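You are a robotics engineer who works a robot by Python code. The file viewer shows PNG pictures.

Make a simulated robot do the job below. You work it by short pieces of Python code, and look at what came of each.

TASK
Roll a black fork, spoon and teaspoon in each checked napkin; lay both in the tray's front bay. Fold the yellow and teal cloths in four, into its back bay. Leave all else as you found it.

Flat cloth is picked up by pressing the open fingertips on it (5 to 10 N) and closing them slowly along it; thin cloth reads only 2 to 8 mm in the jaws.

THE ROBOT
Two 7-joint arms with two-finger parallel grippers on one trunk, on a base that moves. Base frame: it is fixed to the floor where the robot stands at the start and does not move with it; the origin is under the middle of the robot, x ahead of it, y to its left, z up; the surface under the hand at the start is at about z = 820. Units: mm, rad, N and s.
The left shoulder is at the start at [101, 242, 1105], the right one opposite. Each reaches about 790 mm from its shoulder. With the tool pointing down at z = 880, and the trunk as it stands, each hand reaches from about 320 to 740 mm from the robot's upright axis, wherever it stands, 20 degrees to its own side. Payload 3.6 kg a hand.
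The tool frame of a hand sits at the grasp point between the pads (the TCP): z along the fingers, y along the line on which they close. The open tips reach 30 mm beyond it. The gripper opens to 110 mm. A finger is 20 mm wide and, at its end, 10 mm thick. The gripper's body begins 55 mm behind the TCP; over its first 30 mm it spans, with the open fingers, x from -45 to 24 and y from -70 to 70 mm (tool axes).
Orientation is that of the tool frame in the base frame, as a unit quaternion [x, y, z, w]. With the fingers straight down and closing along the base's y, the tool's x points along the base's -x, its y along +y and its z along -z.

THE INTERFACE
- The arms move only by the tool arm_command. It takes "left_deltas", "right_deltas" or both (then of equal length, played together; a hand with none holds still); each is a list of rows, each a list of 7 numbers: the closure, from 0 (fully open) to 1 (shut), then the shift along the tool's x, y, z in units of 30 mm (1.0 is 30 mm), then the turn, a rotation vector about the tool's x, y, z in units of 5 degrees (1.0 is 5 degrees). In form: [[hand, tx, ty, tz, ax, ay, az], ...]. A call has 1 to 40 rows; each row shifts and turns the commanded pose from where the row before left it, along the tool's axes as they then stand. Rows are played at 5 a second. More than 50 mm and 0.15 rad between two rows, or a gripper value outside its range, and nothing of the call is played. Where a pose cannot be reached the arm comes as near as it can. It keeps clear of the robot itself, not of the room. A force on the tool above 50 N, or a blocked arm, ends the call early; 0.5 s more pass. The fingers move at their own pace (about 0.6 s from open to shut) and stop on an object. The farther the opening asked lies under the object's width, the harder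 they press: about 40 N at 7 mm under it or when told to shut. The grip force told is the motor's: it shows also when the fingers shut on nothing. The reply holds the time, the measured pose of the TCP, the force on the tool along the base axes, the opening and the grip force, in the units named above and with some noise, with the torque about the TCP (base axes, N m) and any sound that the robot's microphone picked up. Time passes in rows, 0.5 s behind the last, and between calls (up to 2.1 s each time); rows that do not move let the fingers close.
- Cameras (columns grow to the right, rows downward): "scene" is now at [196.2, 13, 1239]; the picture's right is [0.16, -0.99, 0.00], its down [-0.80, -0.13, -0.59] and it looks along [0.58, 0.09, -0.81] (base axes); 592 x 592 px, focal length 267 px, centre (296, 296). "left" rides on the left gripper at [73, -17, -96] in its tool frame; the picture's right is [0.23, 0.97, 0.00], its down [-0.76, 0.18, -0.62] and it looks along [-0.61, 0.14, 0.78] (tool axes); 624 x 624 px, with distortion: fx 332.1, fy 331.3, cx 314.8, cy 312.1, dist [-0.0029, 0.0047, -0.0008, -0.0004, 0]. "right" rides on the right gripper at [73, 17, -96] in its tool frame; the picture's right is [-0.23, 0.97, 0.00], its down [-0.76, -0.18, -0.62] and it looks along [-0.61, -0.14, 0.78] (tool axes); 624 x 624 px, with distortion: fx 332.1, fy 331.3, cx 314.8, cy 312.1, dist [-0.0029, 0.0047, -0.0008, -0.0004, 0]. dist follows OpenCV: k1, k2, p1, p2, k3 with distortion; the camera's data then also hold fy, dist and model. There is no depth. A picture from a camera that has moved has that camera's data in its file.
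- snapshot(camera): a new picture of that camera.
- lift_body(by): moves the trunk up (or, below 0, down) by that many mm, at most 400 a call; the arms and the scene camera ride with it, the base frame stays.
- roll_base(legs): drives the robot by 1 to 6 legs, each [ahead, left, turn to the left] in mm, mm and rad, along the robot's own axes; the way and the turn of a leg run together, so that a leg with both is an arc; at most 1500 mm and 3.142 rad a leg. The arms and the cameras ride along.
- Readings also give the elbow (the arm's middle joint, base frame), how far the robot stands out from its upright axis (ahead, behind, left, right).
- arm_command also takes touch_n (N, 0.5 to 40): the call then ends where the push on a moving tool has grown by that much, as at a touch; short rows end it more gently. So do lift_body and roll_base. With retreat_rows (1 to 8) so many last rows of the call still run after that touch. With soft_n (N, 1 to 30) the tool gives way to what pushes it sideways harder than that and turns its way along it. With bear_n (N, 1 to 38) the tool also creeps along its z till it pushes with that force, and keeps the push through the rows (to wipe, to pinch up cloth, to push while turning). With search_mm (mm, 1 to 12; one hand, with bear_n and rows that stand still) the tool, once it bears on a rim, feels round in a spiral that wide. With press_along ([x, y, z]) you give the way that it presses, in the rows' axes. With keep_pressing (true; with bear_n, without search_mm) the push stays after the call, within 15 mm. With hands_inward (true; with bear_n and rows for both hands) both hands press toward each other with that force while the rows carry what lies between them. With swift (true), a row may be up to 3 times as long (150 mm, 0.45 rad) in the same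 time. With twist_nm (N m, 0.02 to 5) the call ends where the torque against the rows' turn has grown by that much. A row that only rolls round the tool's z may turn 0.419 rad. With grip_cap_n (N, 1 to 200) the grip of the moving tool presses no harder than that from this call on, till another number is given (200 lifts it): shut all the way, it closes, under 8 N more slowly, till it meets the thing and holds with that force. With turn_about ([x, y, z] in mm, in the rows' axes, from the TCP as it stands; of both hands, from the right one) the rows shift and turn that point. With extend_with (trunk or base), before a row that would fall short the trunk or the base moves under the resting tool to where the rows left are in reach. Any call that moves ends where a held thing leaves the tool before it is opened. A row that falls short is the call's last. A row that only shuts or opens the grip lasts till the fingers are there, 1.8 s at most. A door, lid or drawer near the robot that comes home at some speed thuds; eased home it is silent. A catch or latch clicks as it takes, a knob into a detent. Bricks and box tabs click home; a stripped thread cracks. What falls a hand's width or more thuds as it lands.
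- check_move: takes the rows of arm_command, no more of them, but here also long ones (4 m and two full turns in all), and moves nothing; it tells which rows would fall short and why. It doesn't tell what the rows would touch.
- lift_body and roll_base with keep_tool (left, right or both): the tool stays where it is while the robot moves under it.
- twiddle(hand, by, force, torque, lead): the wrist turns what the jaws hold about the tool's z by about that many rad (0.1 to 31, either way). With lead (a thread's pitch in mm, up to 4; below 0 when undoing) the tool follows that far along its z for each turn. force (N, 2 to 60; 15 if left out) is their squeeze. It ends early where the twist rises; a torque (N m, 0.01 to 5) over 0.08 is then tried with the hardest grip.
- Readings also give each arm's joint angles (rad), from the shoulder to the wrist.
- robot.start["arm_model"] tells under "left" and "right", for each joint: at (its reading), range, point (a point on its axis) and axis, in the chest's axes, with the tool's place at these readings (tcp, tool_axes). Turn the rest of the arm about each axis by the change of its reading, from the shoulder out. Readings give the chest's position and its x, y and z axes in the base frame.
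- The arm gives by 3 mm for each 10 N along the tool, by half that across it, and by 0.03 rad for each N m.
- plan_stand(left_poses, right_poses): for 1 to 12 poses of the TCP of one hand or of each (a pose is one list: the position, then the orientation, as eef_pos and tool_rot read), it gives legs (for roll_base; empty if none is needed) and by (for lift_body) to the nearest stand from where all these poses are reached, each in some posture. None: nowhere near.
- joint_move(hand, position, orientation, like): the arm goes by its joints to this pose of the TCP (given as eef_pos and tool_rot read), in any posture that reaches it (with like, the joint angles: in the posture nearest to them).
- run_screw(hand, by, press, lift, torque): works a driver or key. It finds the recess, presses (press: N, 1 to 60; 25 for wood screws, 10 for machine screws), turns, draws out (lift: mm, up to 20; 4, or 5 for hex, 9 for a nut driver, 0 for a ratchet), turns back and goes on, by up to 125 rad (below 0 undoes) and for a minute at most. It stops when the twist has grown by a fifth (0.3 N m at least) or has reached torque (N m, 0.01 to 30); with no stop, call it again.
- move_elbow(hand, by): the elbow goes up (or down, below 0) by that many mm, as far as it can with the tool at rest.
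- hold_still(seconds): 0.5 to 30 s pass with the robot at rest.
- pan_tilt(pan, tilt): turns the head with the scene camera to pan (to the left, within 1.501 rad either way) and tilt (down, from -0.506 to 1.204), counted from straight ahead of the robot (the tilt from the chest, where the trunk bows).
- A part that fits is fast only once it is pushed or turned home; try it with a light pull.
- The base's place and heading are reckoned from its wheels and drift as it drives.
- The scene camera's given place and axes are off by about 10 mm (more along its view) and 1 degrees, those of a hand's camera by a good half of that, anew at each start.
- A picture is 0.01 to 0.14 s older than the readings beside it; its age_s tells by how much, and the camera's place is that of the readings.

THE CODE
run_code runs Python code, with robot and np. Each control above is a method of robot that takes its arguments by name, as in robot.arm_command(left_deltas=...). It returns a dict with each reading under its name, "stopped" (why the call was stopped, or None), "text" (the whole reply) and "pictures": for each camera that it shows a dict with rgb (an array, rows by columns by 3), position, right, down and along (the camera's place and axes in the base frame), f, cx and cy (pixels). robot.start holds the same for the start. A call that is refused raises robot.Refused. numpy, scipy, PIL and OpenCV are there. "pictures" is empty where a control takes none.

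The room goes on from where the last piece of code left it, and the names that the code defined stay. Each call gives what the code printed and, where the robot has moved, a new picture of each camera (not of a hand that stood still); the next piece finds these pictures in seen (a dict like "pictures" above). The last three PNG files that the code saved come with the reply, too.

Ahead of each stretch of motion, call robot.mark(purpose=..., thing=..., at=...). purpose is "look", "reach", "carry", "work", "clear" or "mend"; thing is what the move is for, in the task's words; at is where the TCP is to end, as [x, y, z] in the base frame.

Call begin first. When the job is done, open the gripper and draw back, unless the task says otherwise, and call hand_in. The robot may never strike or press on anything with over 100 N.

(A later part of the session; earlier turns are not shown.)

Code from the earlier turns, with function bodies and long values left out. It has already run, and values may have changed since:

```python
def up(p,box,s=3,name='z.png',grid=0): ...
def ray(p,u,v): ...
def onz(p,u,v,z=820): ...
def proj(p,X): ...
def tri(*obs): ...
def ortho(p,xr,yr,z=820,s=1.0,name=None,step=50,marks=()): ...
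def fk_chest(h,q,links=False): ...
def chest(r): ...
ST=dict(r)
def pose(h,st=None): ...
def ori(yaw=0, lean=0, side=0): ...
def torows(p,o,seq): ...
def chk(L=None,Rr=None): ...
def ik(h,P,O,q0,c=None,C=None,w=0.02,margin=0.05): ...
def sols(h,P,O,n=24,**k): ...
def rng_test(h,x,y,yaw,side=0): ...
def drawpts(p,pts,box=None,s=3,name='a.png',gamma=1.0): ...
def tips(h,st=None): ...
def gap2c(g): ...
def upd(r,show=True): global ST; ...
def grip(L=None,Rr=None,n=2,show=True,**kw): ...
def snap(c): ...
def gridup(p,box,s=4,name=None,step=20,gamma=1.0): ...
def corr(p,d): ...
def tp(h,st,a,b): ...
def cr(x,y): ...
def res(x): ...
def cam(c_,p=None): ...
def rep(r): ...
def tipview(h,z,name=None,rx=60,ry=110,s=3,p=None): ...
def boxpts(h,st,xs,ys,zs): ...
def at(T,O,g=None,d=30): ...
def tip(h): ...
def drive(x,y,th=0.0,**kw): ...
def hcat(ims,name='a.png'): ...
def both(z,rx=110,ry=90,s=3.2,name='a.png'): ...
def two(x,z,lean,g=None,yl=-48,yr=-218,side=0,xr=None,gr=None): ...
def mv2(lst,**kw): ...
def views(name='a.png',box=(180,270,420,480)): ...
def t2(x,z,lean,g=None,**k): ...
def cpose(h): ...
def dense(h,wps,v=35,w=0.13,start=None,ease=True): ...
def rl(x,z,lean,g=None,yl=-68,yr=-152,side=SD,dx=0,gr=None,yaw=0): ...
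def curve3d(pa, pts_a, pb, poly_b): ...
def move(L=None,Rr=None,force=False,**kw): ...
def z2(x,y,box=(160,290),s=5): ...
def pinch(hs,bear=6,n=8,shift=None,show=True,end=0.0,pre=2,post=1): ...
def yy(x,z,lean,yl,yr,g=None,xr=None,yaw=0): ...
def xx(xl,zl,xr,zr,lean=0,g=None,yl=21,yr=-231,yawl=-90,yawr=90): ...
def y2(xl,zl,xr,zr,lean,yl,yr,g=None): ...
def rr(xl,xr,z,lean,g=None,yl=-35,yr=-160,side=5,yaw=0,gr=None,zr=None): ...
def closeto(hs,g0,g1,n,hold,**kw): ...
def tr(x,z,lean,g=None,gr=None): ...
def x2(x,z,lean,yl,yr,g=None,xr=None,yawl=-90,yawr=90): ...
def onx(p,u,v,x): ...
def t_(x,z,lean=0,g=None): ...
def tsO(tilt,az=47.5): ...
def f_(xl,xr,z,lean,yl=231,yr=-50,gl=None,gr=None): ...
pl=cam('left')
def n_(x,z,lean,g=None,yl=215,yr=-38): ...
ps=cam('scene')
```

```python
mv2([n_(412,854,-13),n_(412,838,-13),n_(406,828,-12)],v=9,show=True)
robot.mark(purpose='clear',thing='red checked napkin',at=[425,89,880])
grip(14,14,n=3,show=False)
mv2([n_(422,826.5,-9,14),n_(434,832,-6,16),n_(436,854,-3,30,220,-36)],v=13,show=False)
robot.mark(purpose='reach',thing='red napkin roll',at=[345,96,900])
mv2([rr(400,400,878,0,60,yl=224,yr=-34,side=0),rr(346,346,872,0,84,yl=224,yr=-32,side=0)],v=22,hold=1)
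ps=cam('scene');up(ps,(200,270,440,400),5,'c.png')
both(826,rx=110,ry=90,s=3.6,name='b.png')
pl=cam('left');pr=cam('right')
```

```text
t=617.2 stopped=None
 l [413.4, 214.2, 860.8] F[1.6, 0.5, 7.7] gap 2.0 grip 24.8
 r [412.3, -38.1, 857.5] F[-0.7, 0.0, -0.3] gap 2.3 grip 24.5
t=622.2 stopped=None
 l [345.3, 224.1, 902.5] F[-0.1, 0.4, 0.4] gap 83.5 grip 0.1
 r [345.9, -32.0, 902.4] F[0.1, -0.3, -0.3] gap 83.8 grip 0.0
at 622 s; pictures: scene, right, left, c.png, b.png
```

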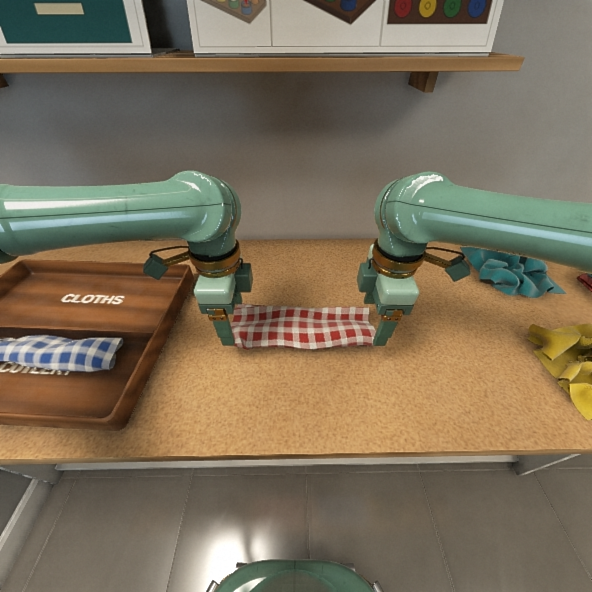

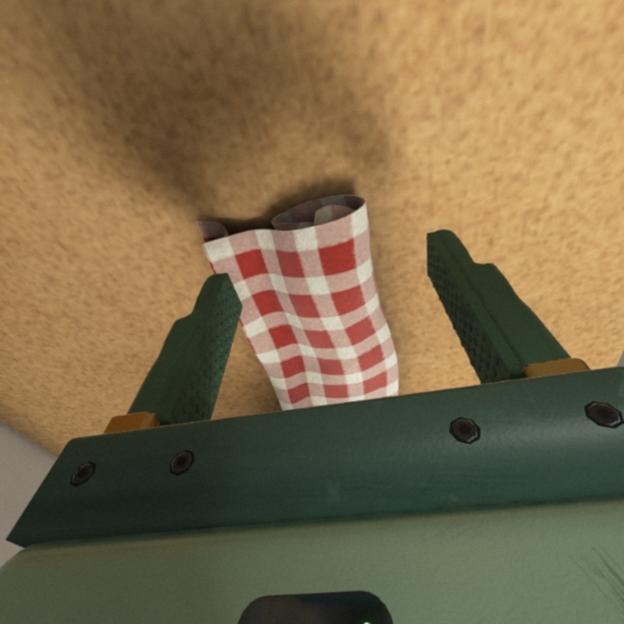

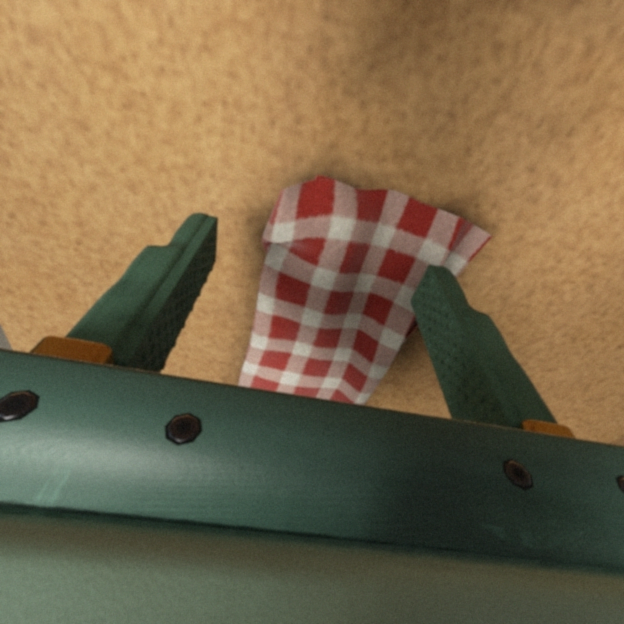

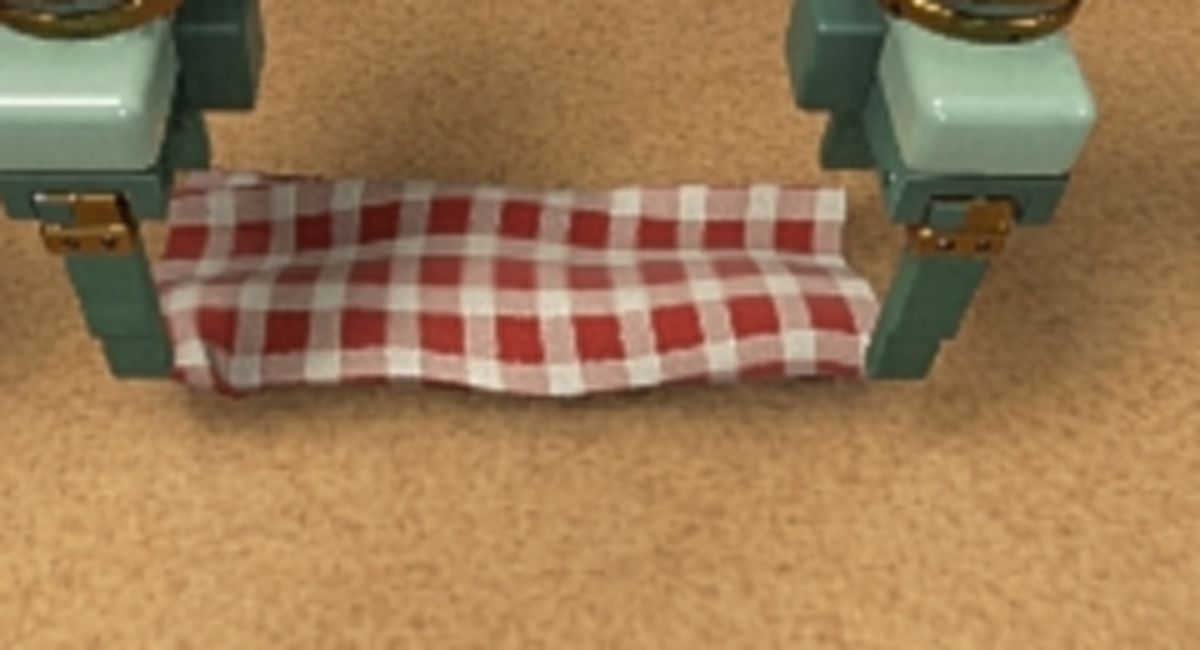

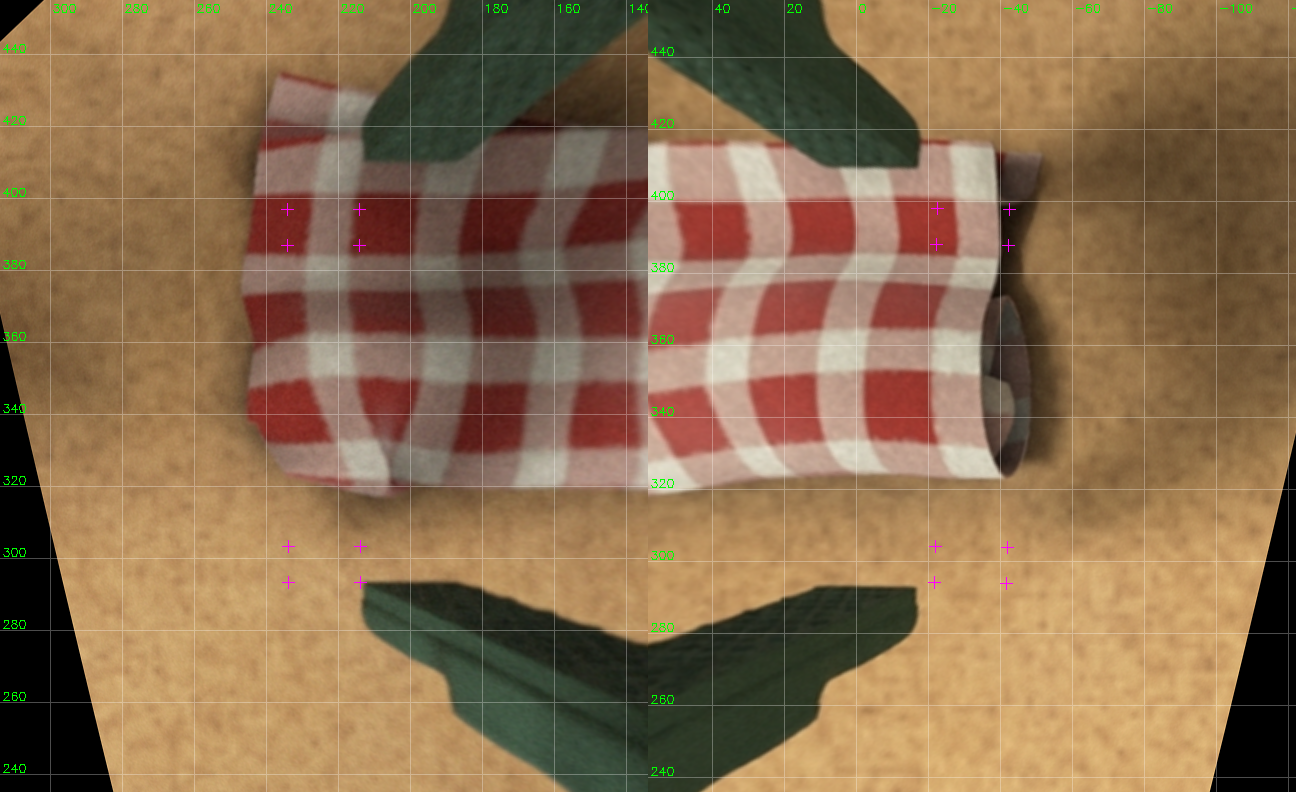

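```python
robot.mark(purpose='reach',thing='red napkin roll',at=[346,93,851])
def e_(x,z,lean=0,g=None,yl=216,yr=-29,xr=None,yaw=0): return rr(x,x if xr is None else xr,z,lean,g,yl=yl,yr=yr,side=0,yaw=yaw)
mv2([e_(346,845,0,72,xr=347),e_(345.5,824.5,0,68,xr=347)],v=12,hold=1,grip_cap_n=30)
both(823,rx=90,ry=70,s=4,name='a.png')
pinch(['left','right'],4,12,[0,0,0],pre=2,post=4)
pr=cam('right');pl=cam('left');hcat([drawpts(pl,[],(130,60,540,420),2,None,0.7),drawpts(pr,[],(100,60,510,420),2,None,0.7)],'b.png')
ps=cam('scene');up(ps,(200,270,440,400),5,'c.png')
```

```text
t=623.6 stopped=None
 l [345.4, 216.2, 853.9] F[-0.5, 0.6, 0.4] gap 67.6 grip 0.1
 r [347.3, -28.8, 854.8] F[-0.2, -0.4, 0.1] gap 67.9 grip 0.1
t=629.8 stopped=None
 l [345.7, 216.0, 848.7] F[1.2, 0.2, 4.2] gap 9.3 grip 26.8
 r [346.8, -28.8, 850.1] F[0.4, -0.6, 4.1] gap 7.2 grip 31.5
at 630 s; pictures: scene, right, left, a.png, b.png, c.png
```

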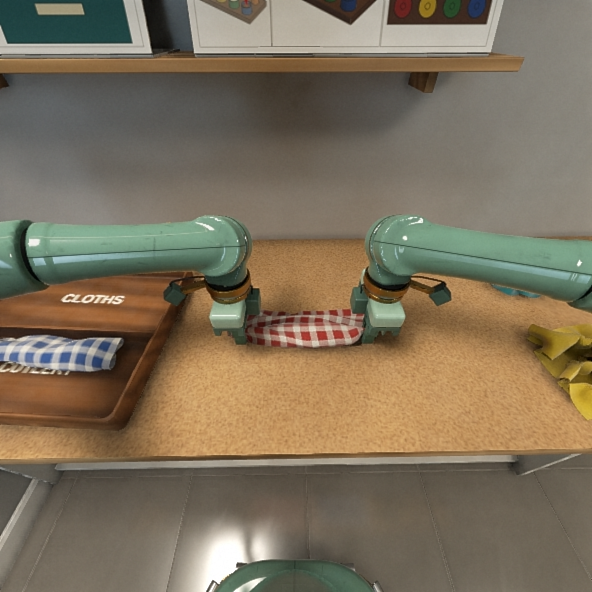

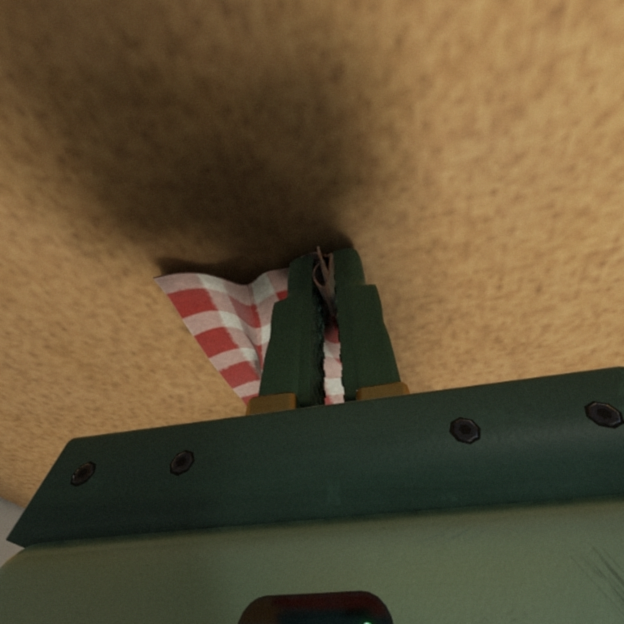

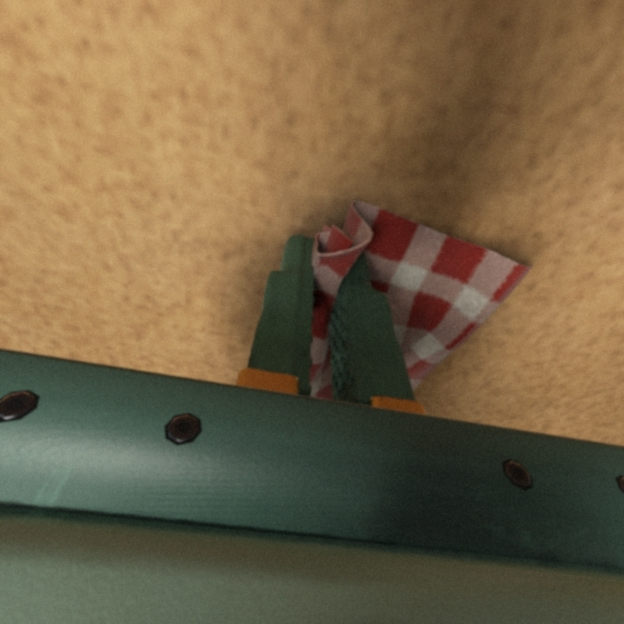

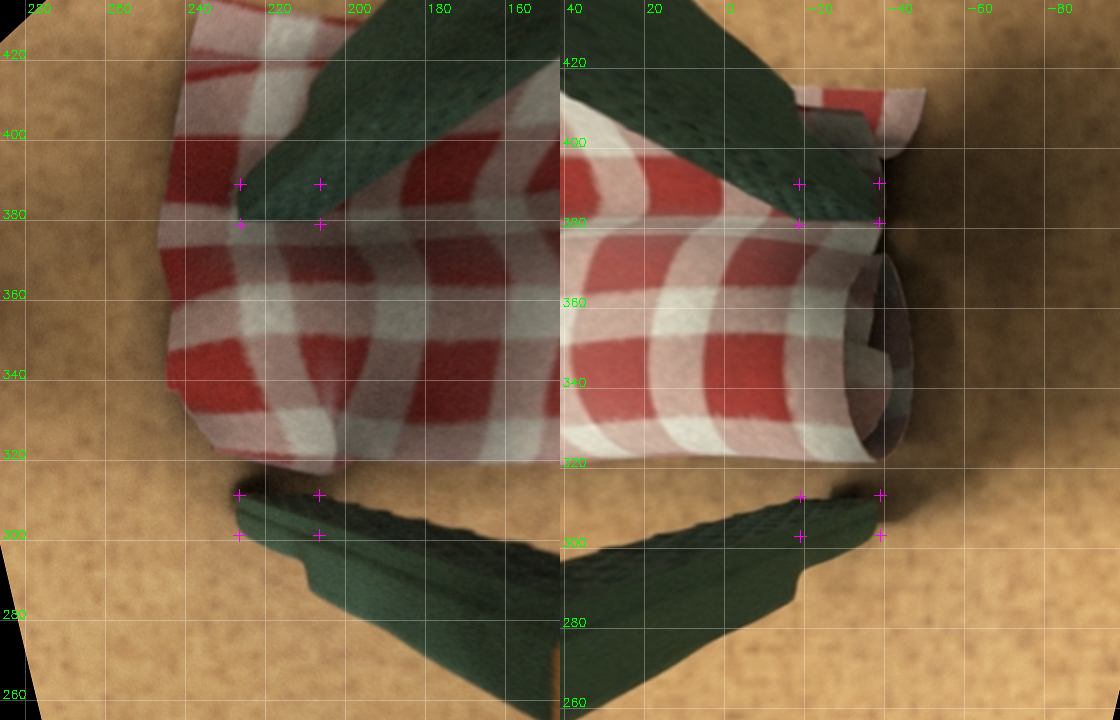

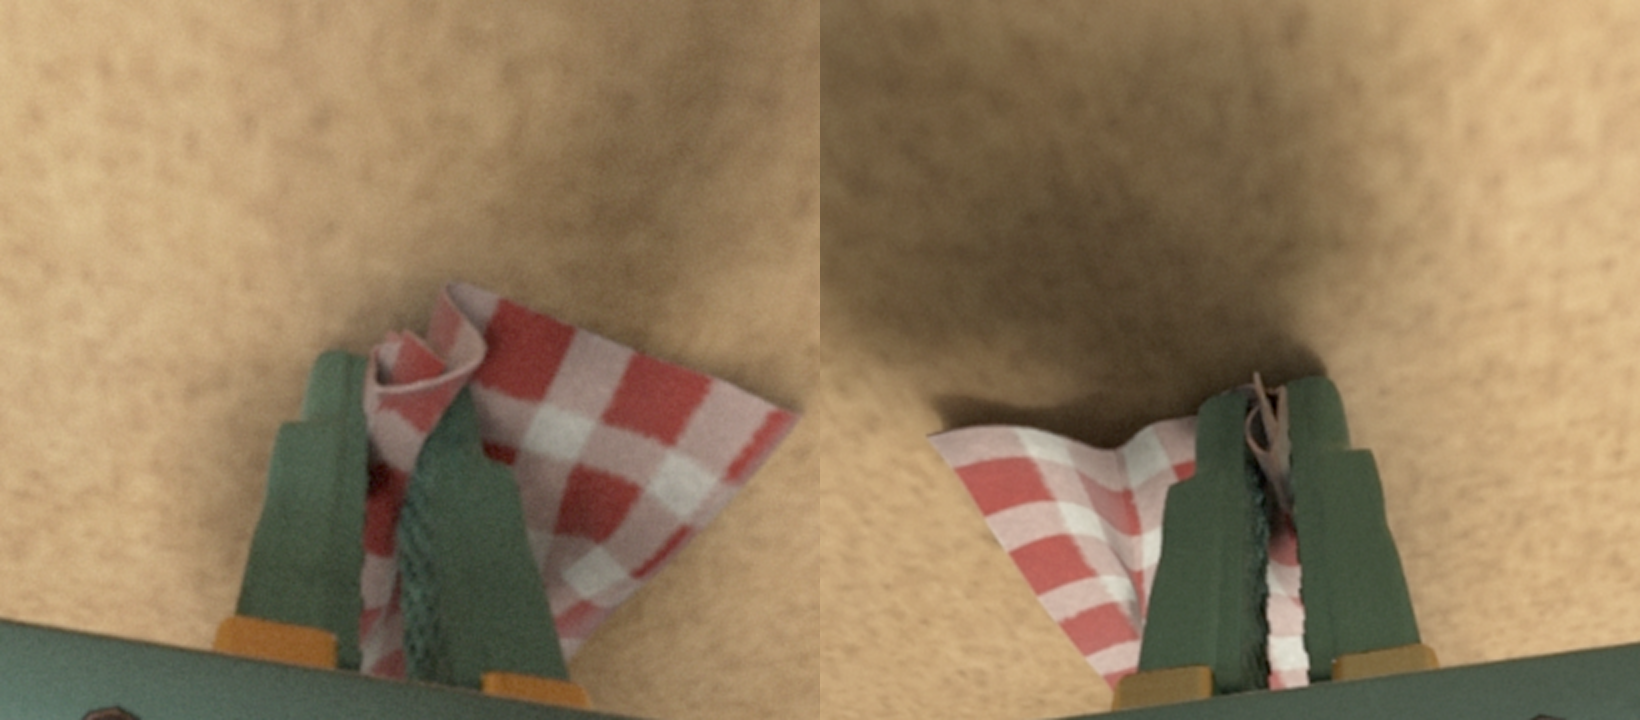

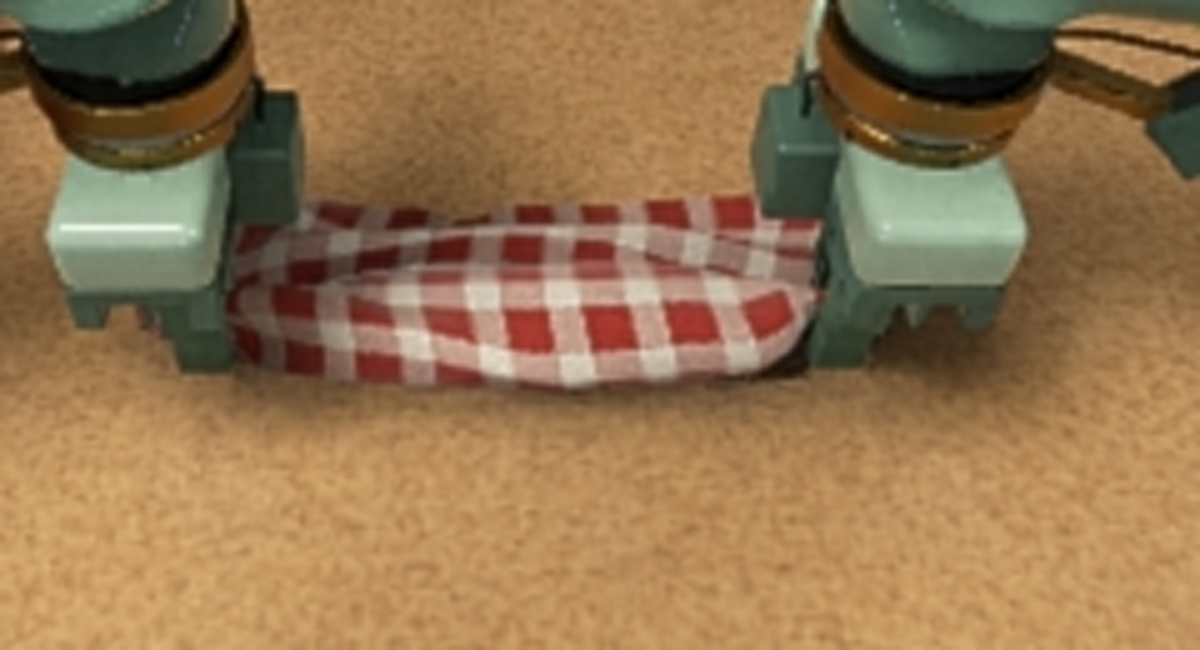

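```python
robot.mark(purpose='carry',thing='red napkin roll',at=[346,93,895])
mv2([e_(346,828,0,None,yl=216.5,yr=-29.5),e_(346,865,0,None,yl=217,yr=-30)],v=7,hold=4)
print(ST['left_mean force'],ST['right_mean force'])
pr=cam('right');pl=cam('left');hcat([drawpts(pl,[],(130,60,540,420),2,None,0.7),drawpts(pr,[],(100,60,510,420),2,None,0.7)],'b.png')
ps=cam('scene');drawpts(ps,[],(210,270,410,370),7,'c.png',0.65)
```

```text
t=632.1 stopped=None
 l [346.2, 217.3, 895.0] F[-0.2, -1.5, -0.2] gap 9.0 grip 27.2
 r [346.8, -29.4, 894.3] F[0.1, 1.4, -1.1] gap 3.5 grip 39.4
[-0.22, -1.66, -0.01] [0.06, 1.41, -1.04]
at 632 s; pictures: scene, right, left, b.png, c.png
```

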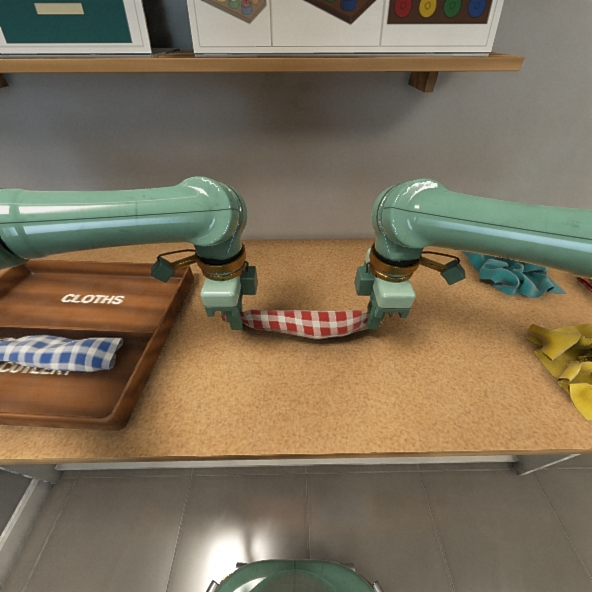

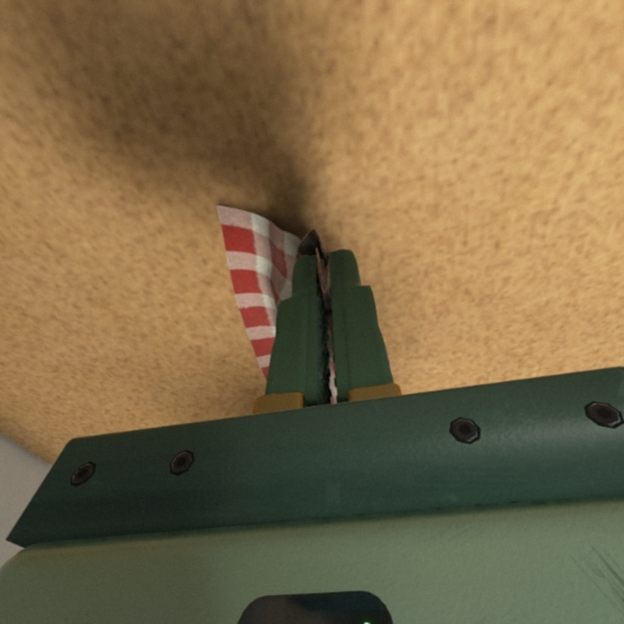

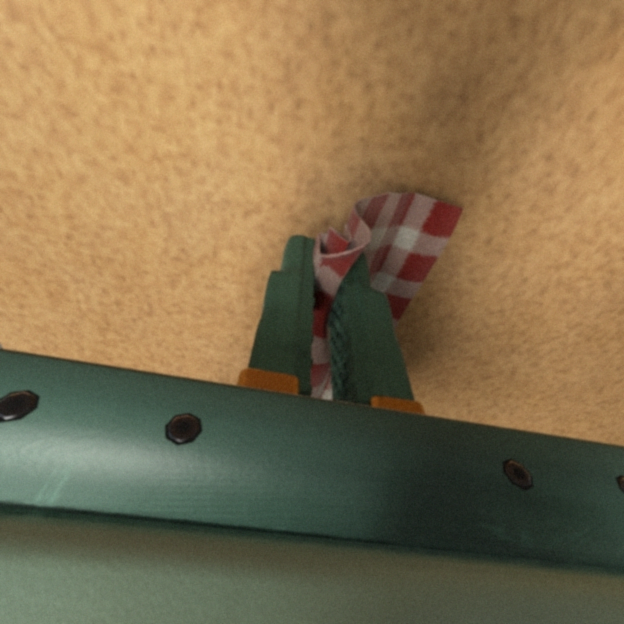

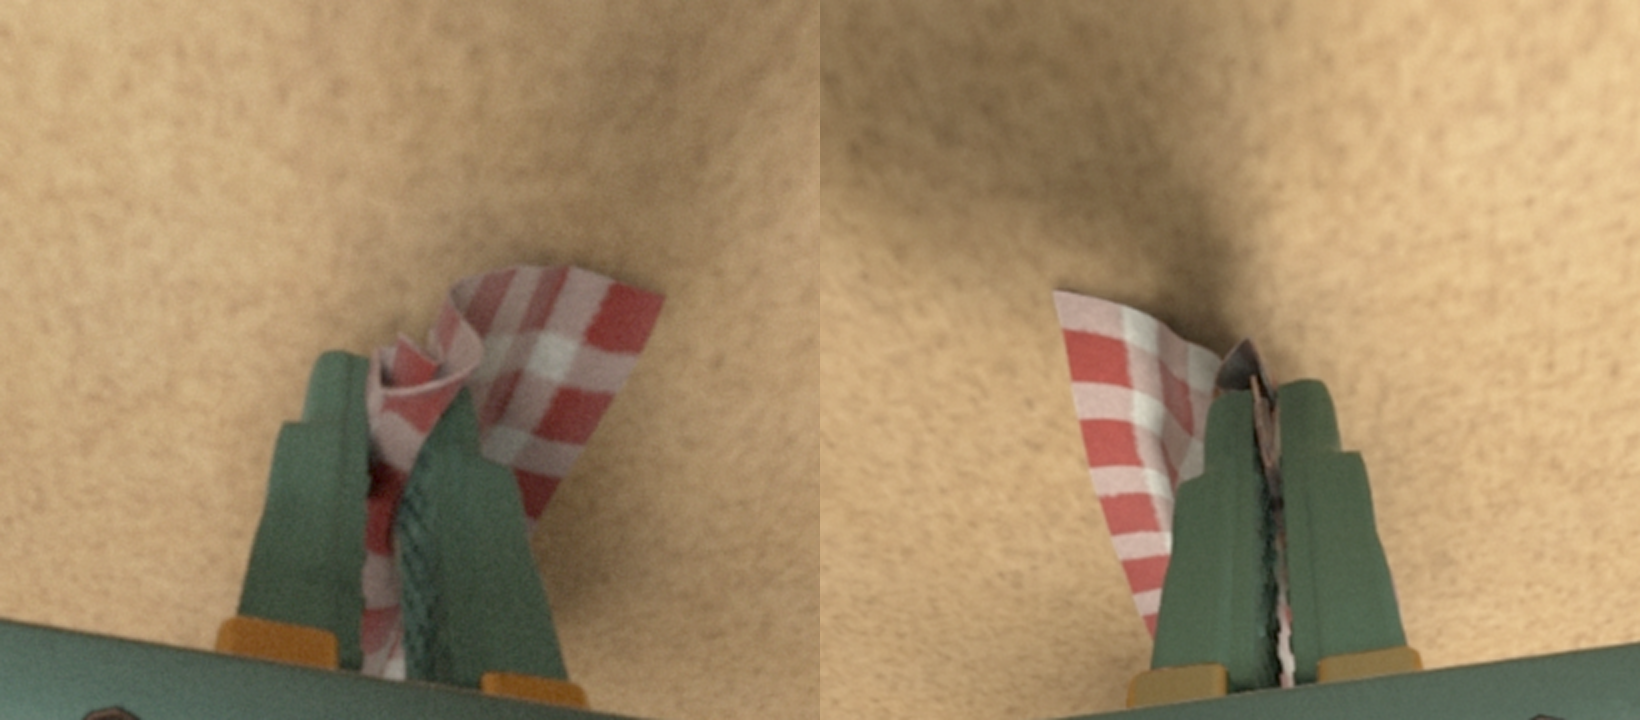

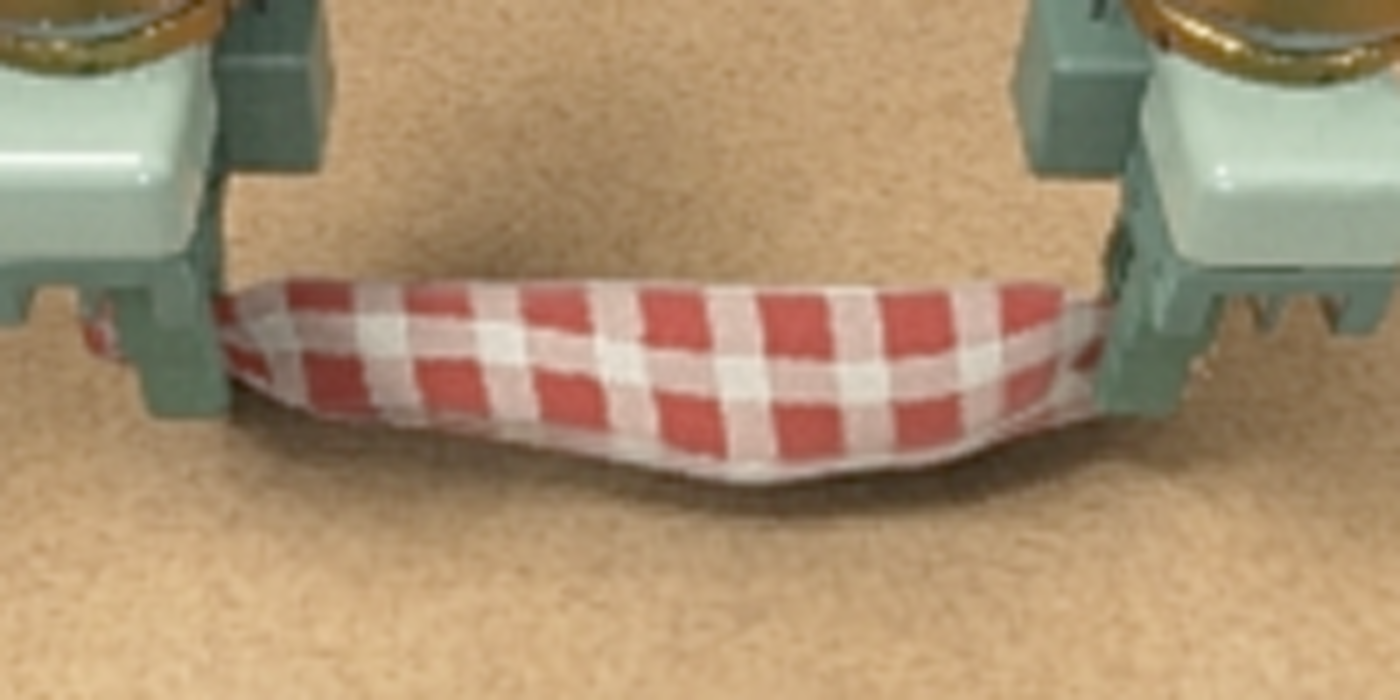

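```python
mv2([e_(340,900,0,None,yl=217,yr=-30),e_(310,945,0,None,yl=217,yr=-30)],v=14,hold=4)
print(ST['left_mean force'],ST['right_mean force'])
pr=cam('right');pl=cam('left');hcat([drawpts(pl,[],(130,60,540,420),2,None,0.7),drawpts(pr,[],(100,60,510,420),2,None,0.7)],'b.png')
ps=cam('scene');drawpts(ps,[],(190,260,430,380),6,'c.png',0.65)
```

```text
t=634.4 stopped=None
 l [310.0, 217.5, 974.8] F[-0.2, -1.9, 0.0] gap 9.0 grip 27.4
 r [309.8, -30.1, 974.5] F[0.2, 1.7, -1.1] gap 3.5 grip 39.9
[-0.27, -1.88, 0.06] [-0.03, 1.59, -1.04]
at 634 s; pictures: scene, right, left, b.png, c.png
```

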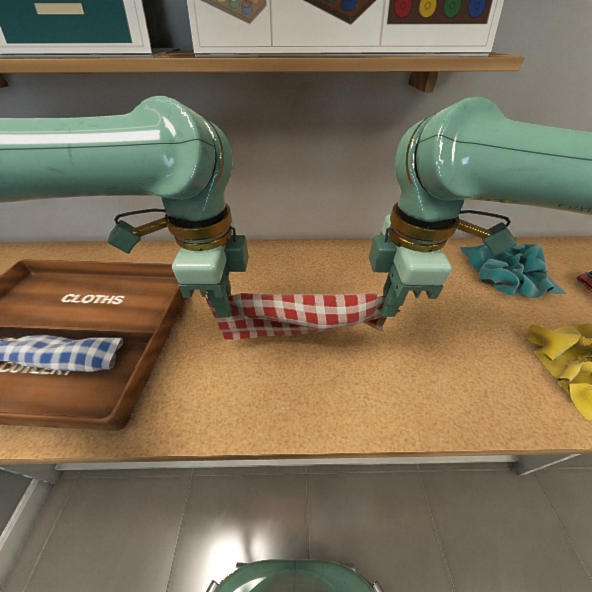

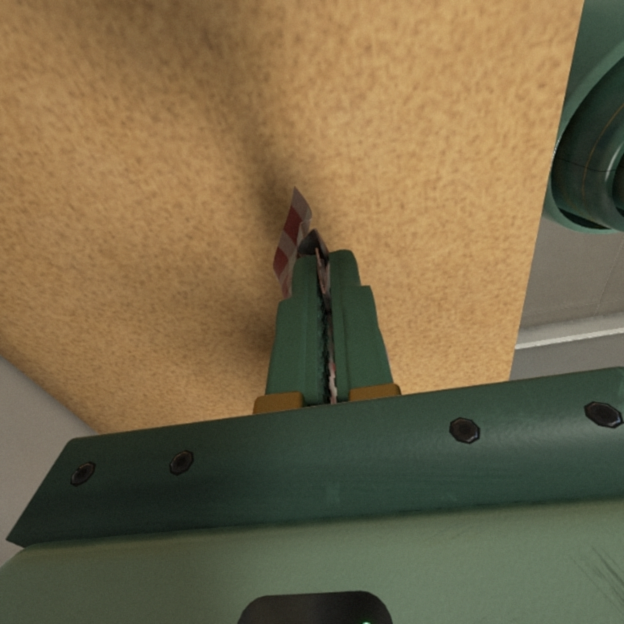

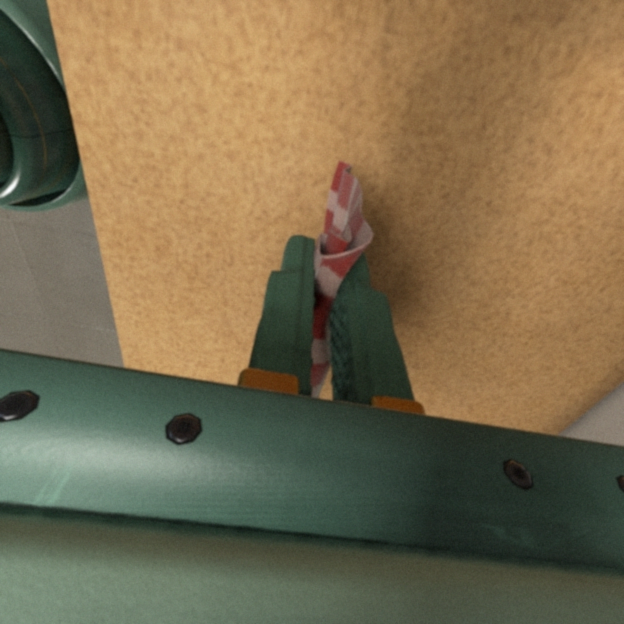

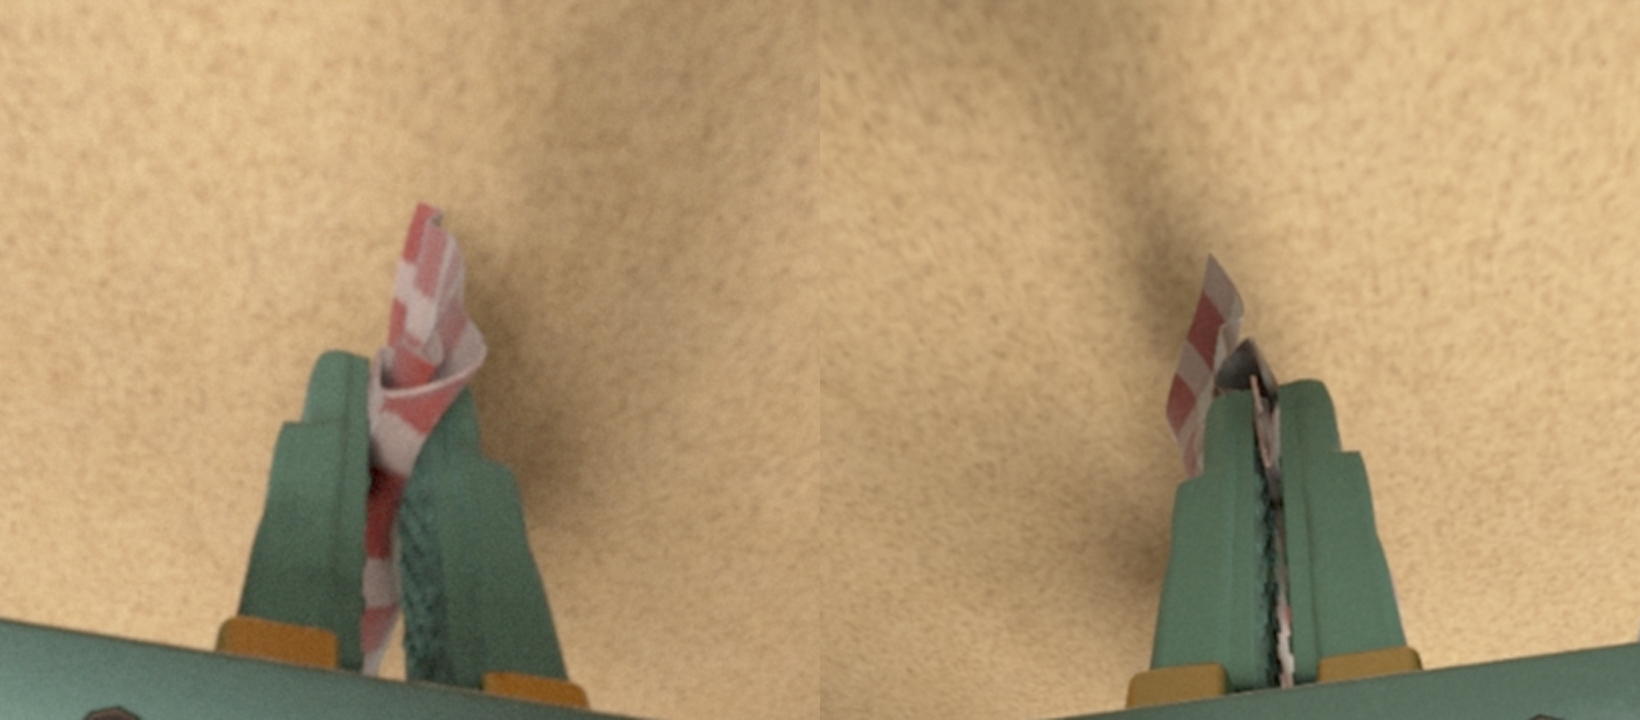

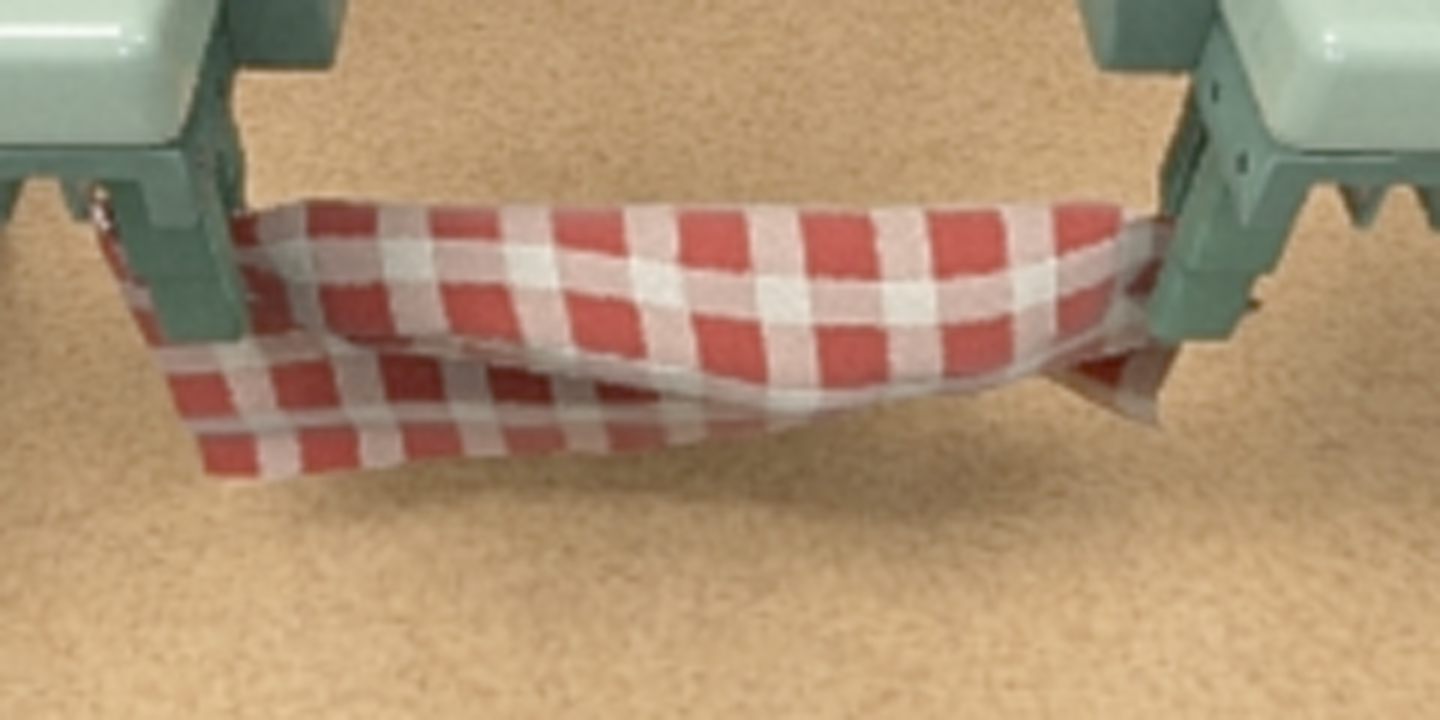

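```python
robot.mark(purpose='carry',thing='red napkin roll',at=[232,562,990])
mv2([e_(262,962,0,None,yl=229,yr=-18)],v=14,show=False)
r=drive(-190,582,0.0)
ps=cam('scene');up(ps,(150,230,450,440),4,'c.png')
ortho(ps,(130,580),(320,820),858,2,'b.png',step=20)
print(tip('left'),tip('right'))
```

```text
t=667.1 stopped=None
 l [240.2, 681.3, 992.0] F[-0.2, -1.7, 0.1] gap 9.0 grip 26.8
 r [237.4, 434.8, 992.1] F[0.0, 1.4, -0.9] gap 3.5 grip 39.7
[-184.7, 574.6, -0.013]
[240.0724662  681.25828895 962.00030008] [237.39831967 434.63028674 962.10048009]
at 667 s; pictures: scene, right, left, c.png, b.png
```

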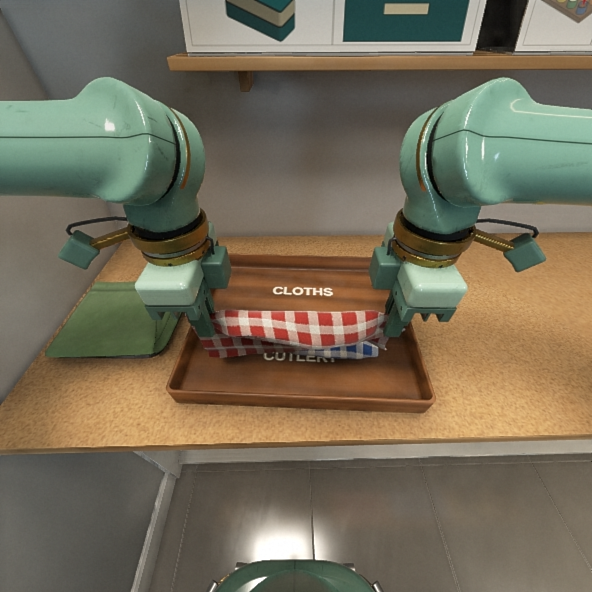

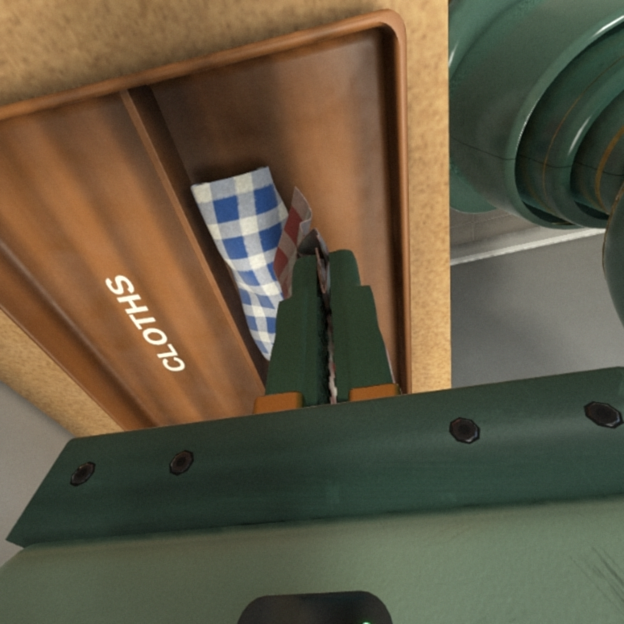

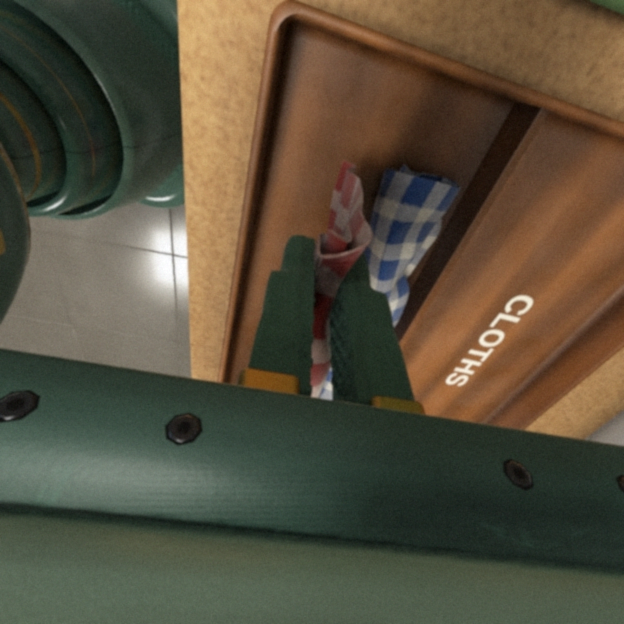

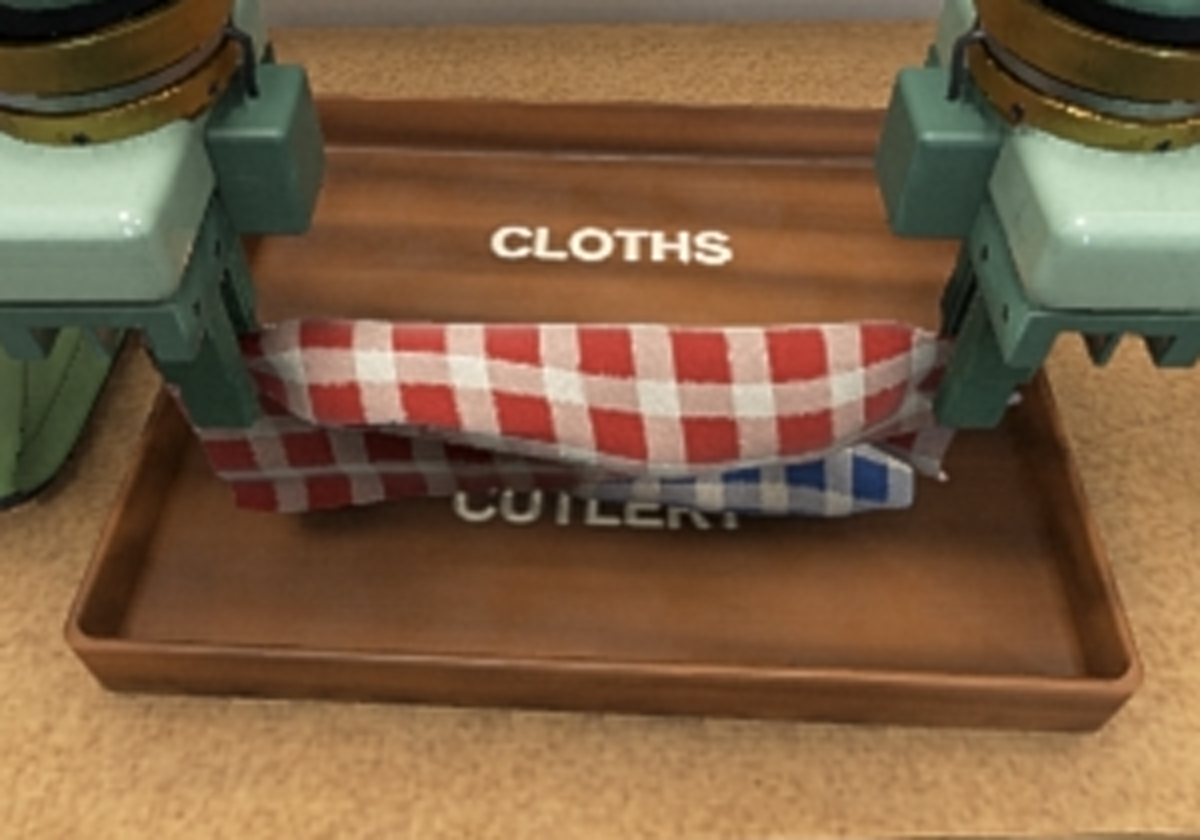

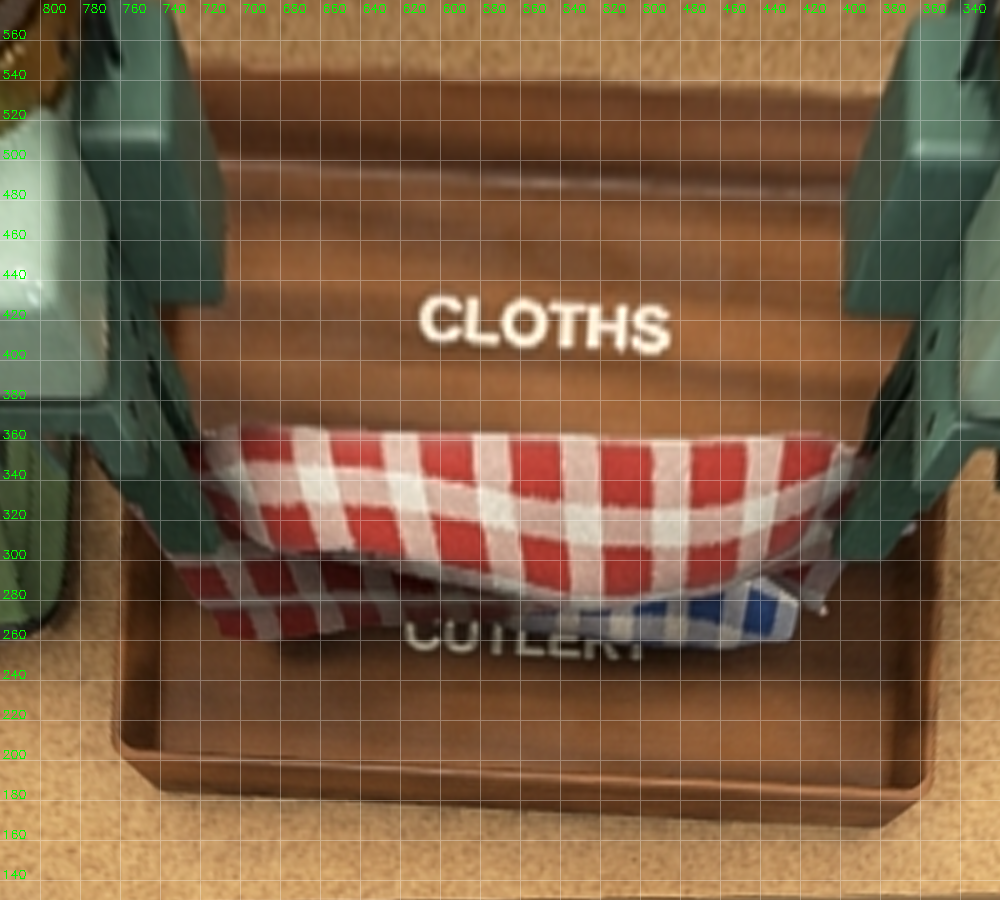

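```python
pl=cam('left');pr=cam('right')
a=ortho(pl,(150,370),(600,780),858,3,None,step=20);b=ortho(pr,(150,370),(340,520),858,3,None,step=20);hcat([a,b],'a.png')
a=ortho(pl,(150,370),(600,780),828,3,None,step=20);b=ortho(pr,(150,370),(340,520),828,3,None,step=20);hcat([a,b],'b.png')
print(tri((pl,348,160),(ps,208.5,357.5)),tri((pr,295,187),(ps,386,350)))
```

```text
(array([250.8, 702.6, 874.7]), [0.8, 0.8]) (array([252.4, 418.5, 886.6]), [1.2, 1.2])
at 667 s; pictures: a.png, b.png
```

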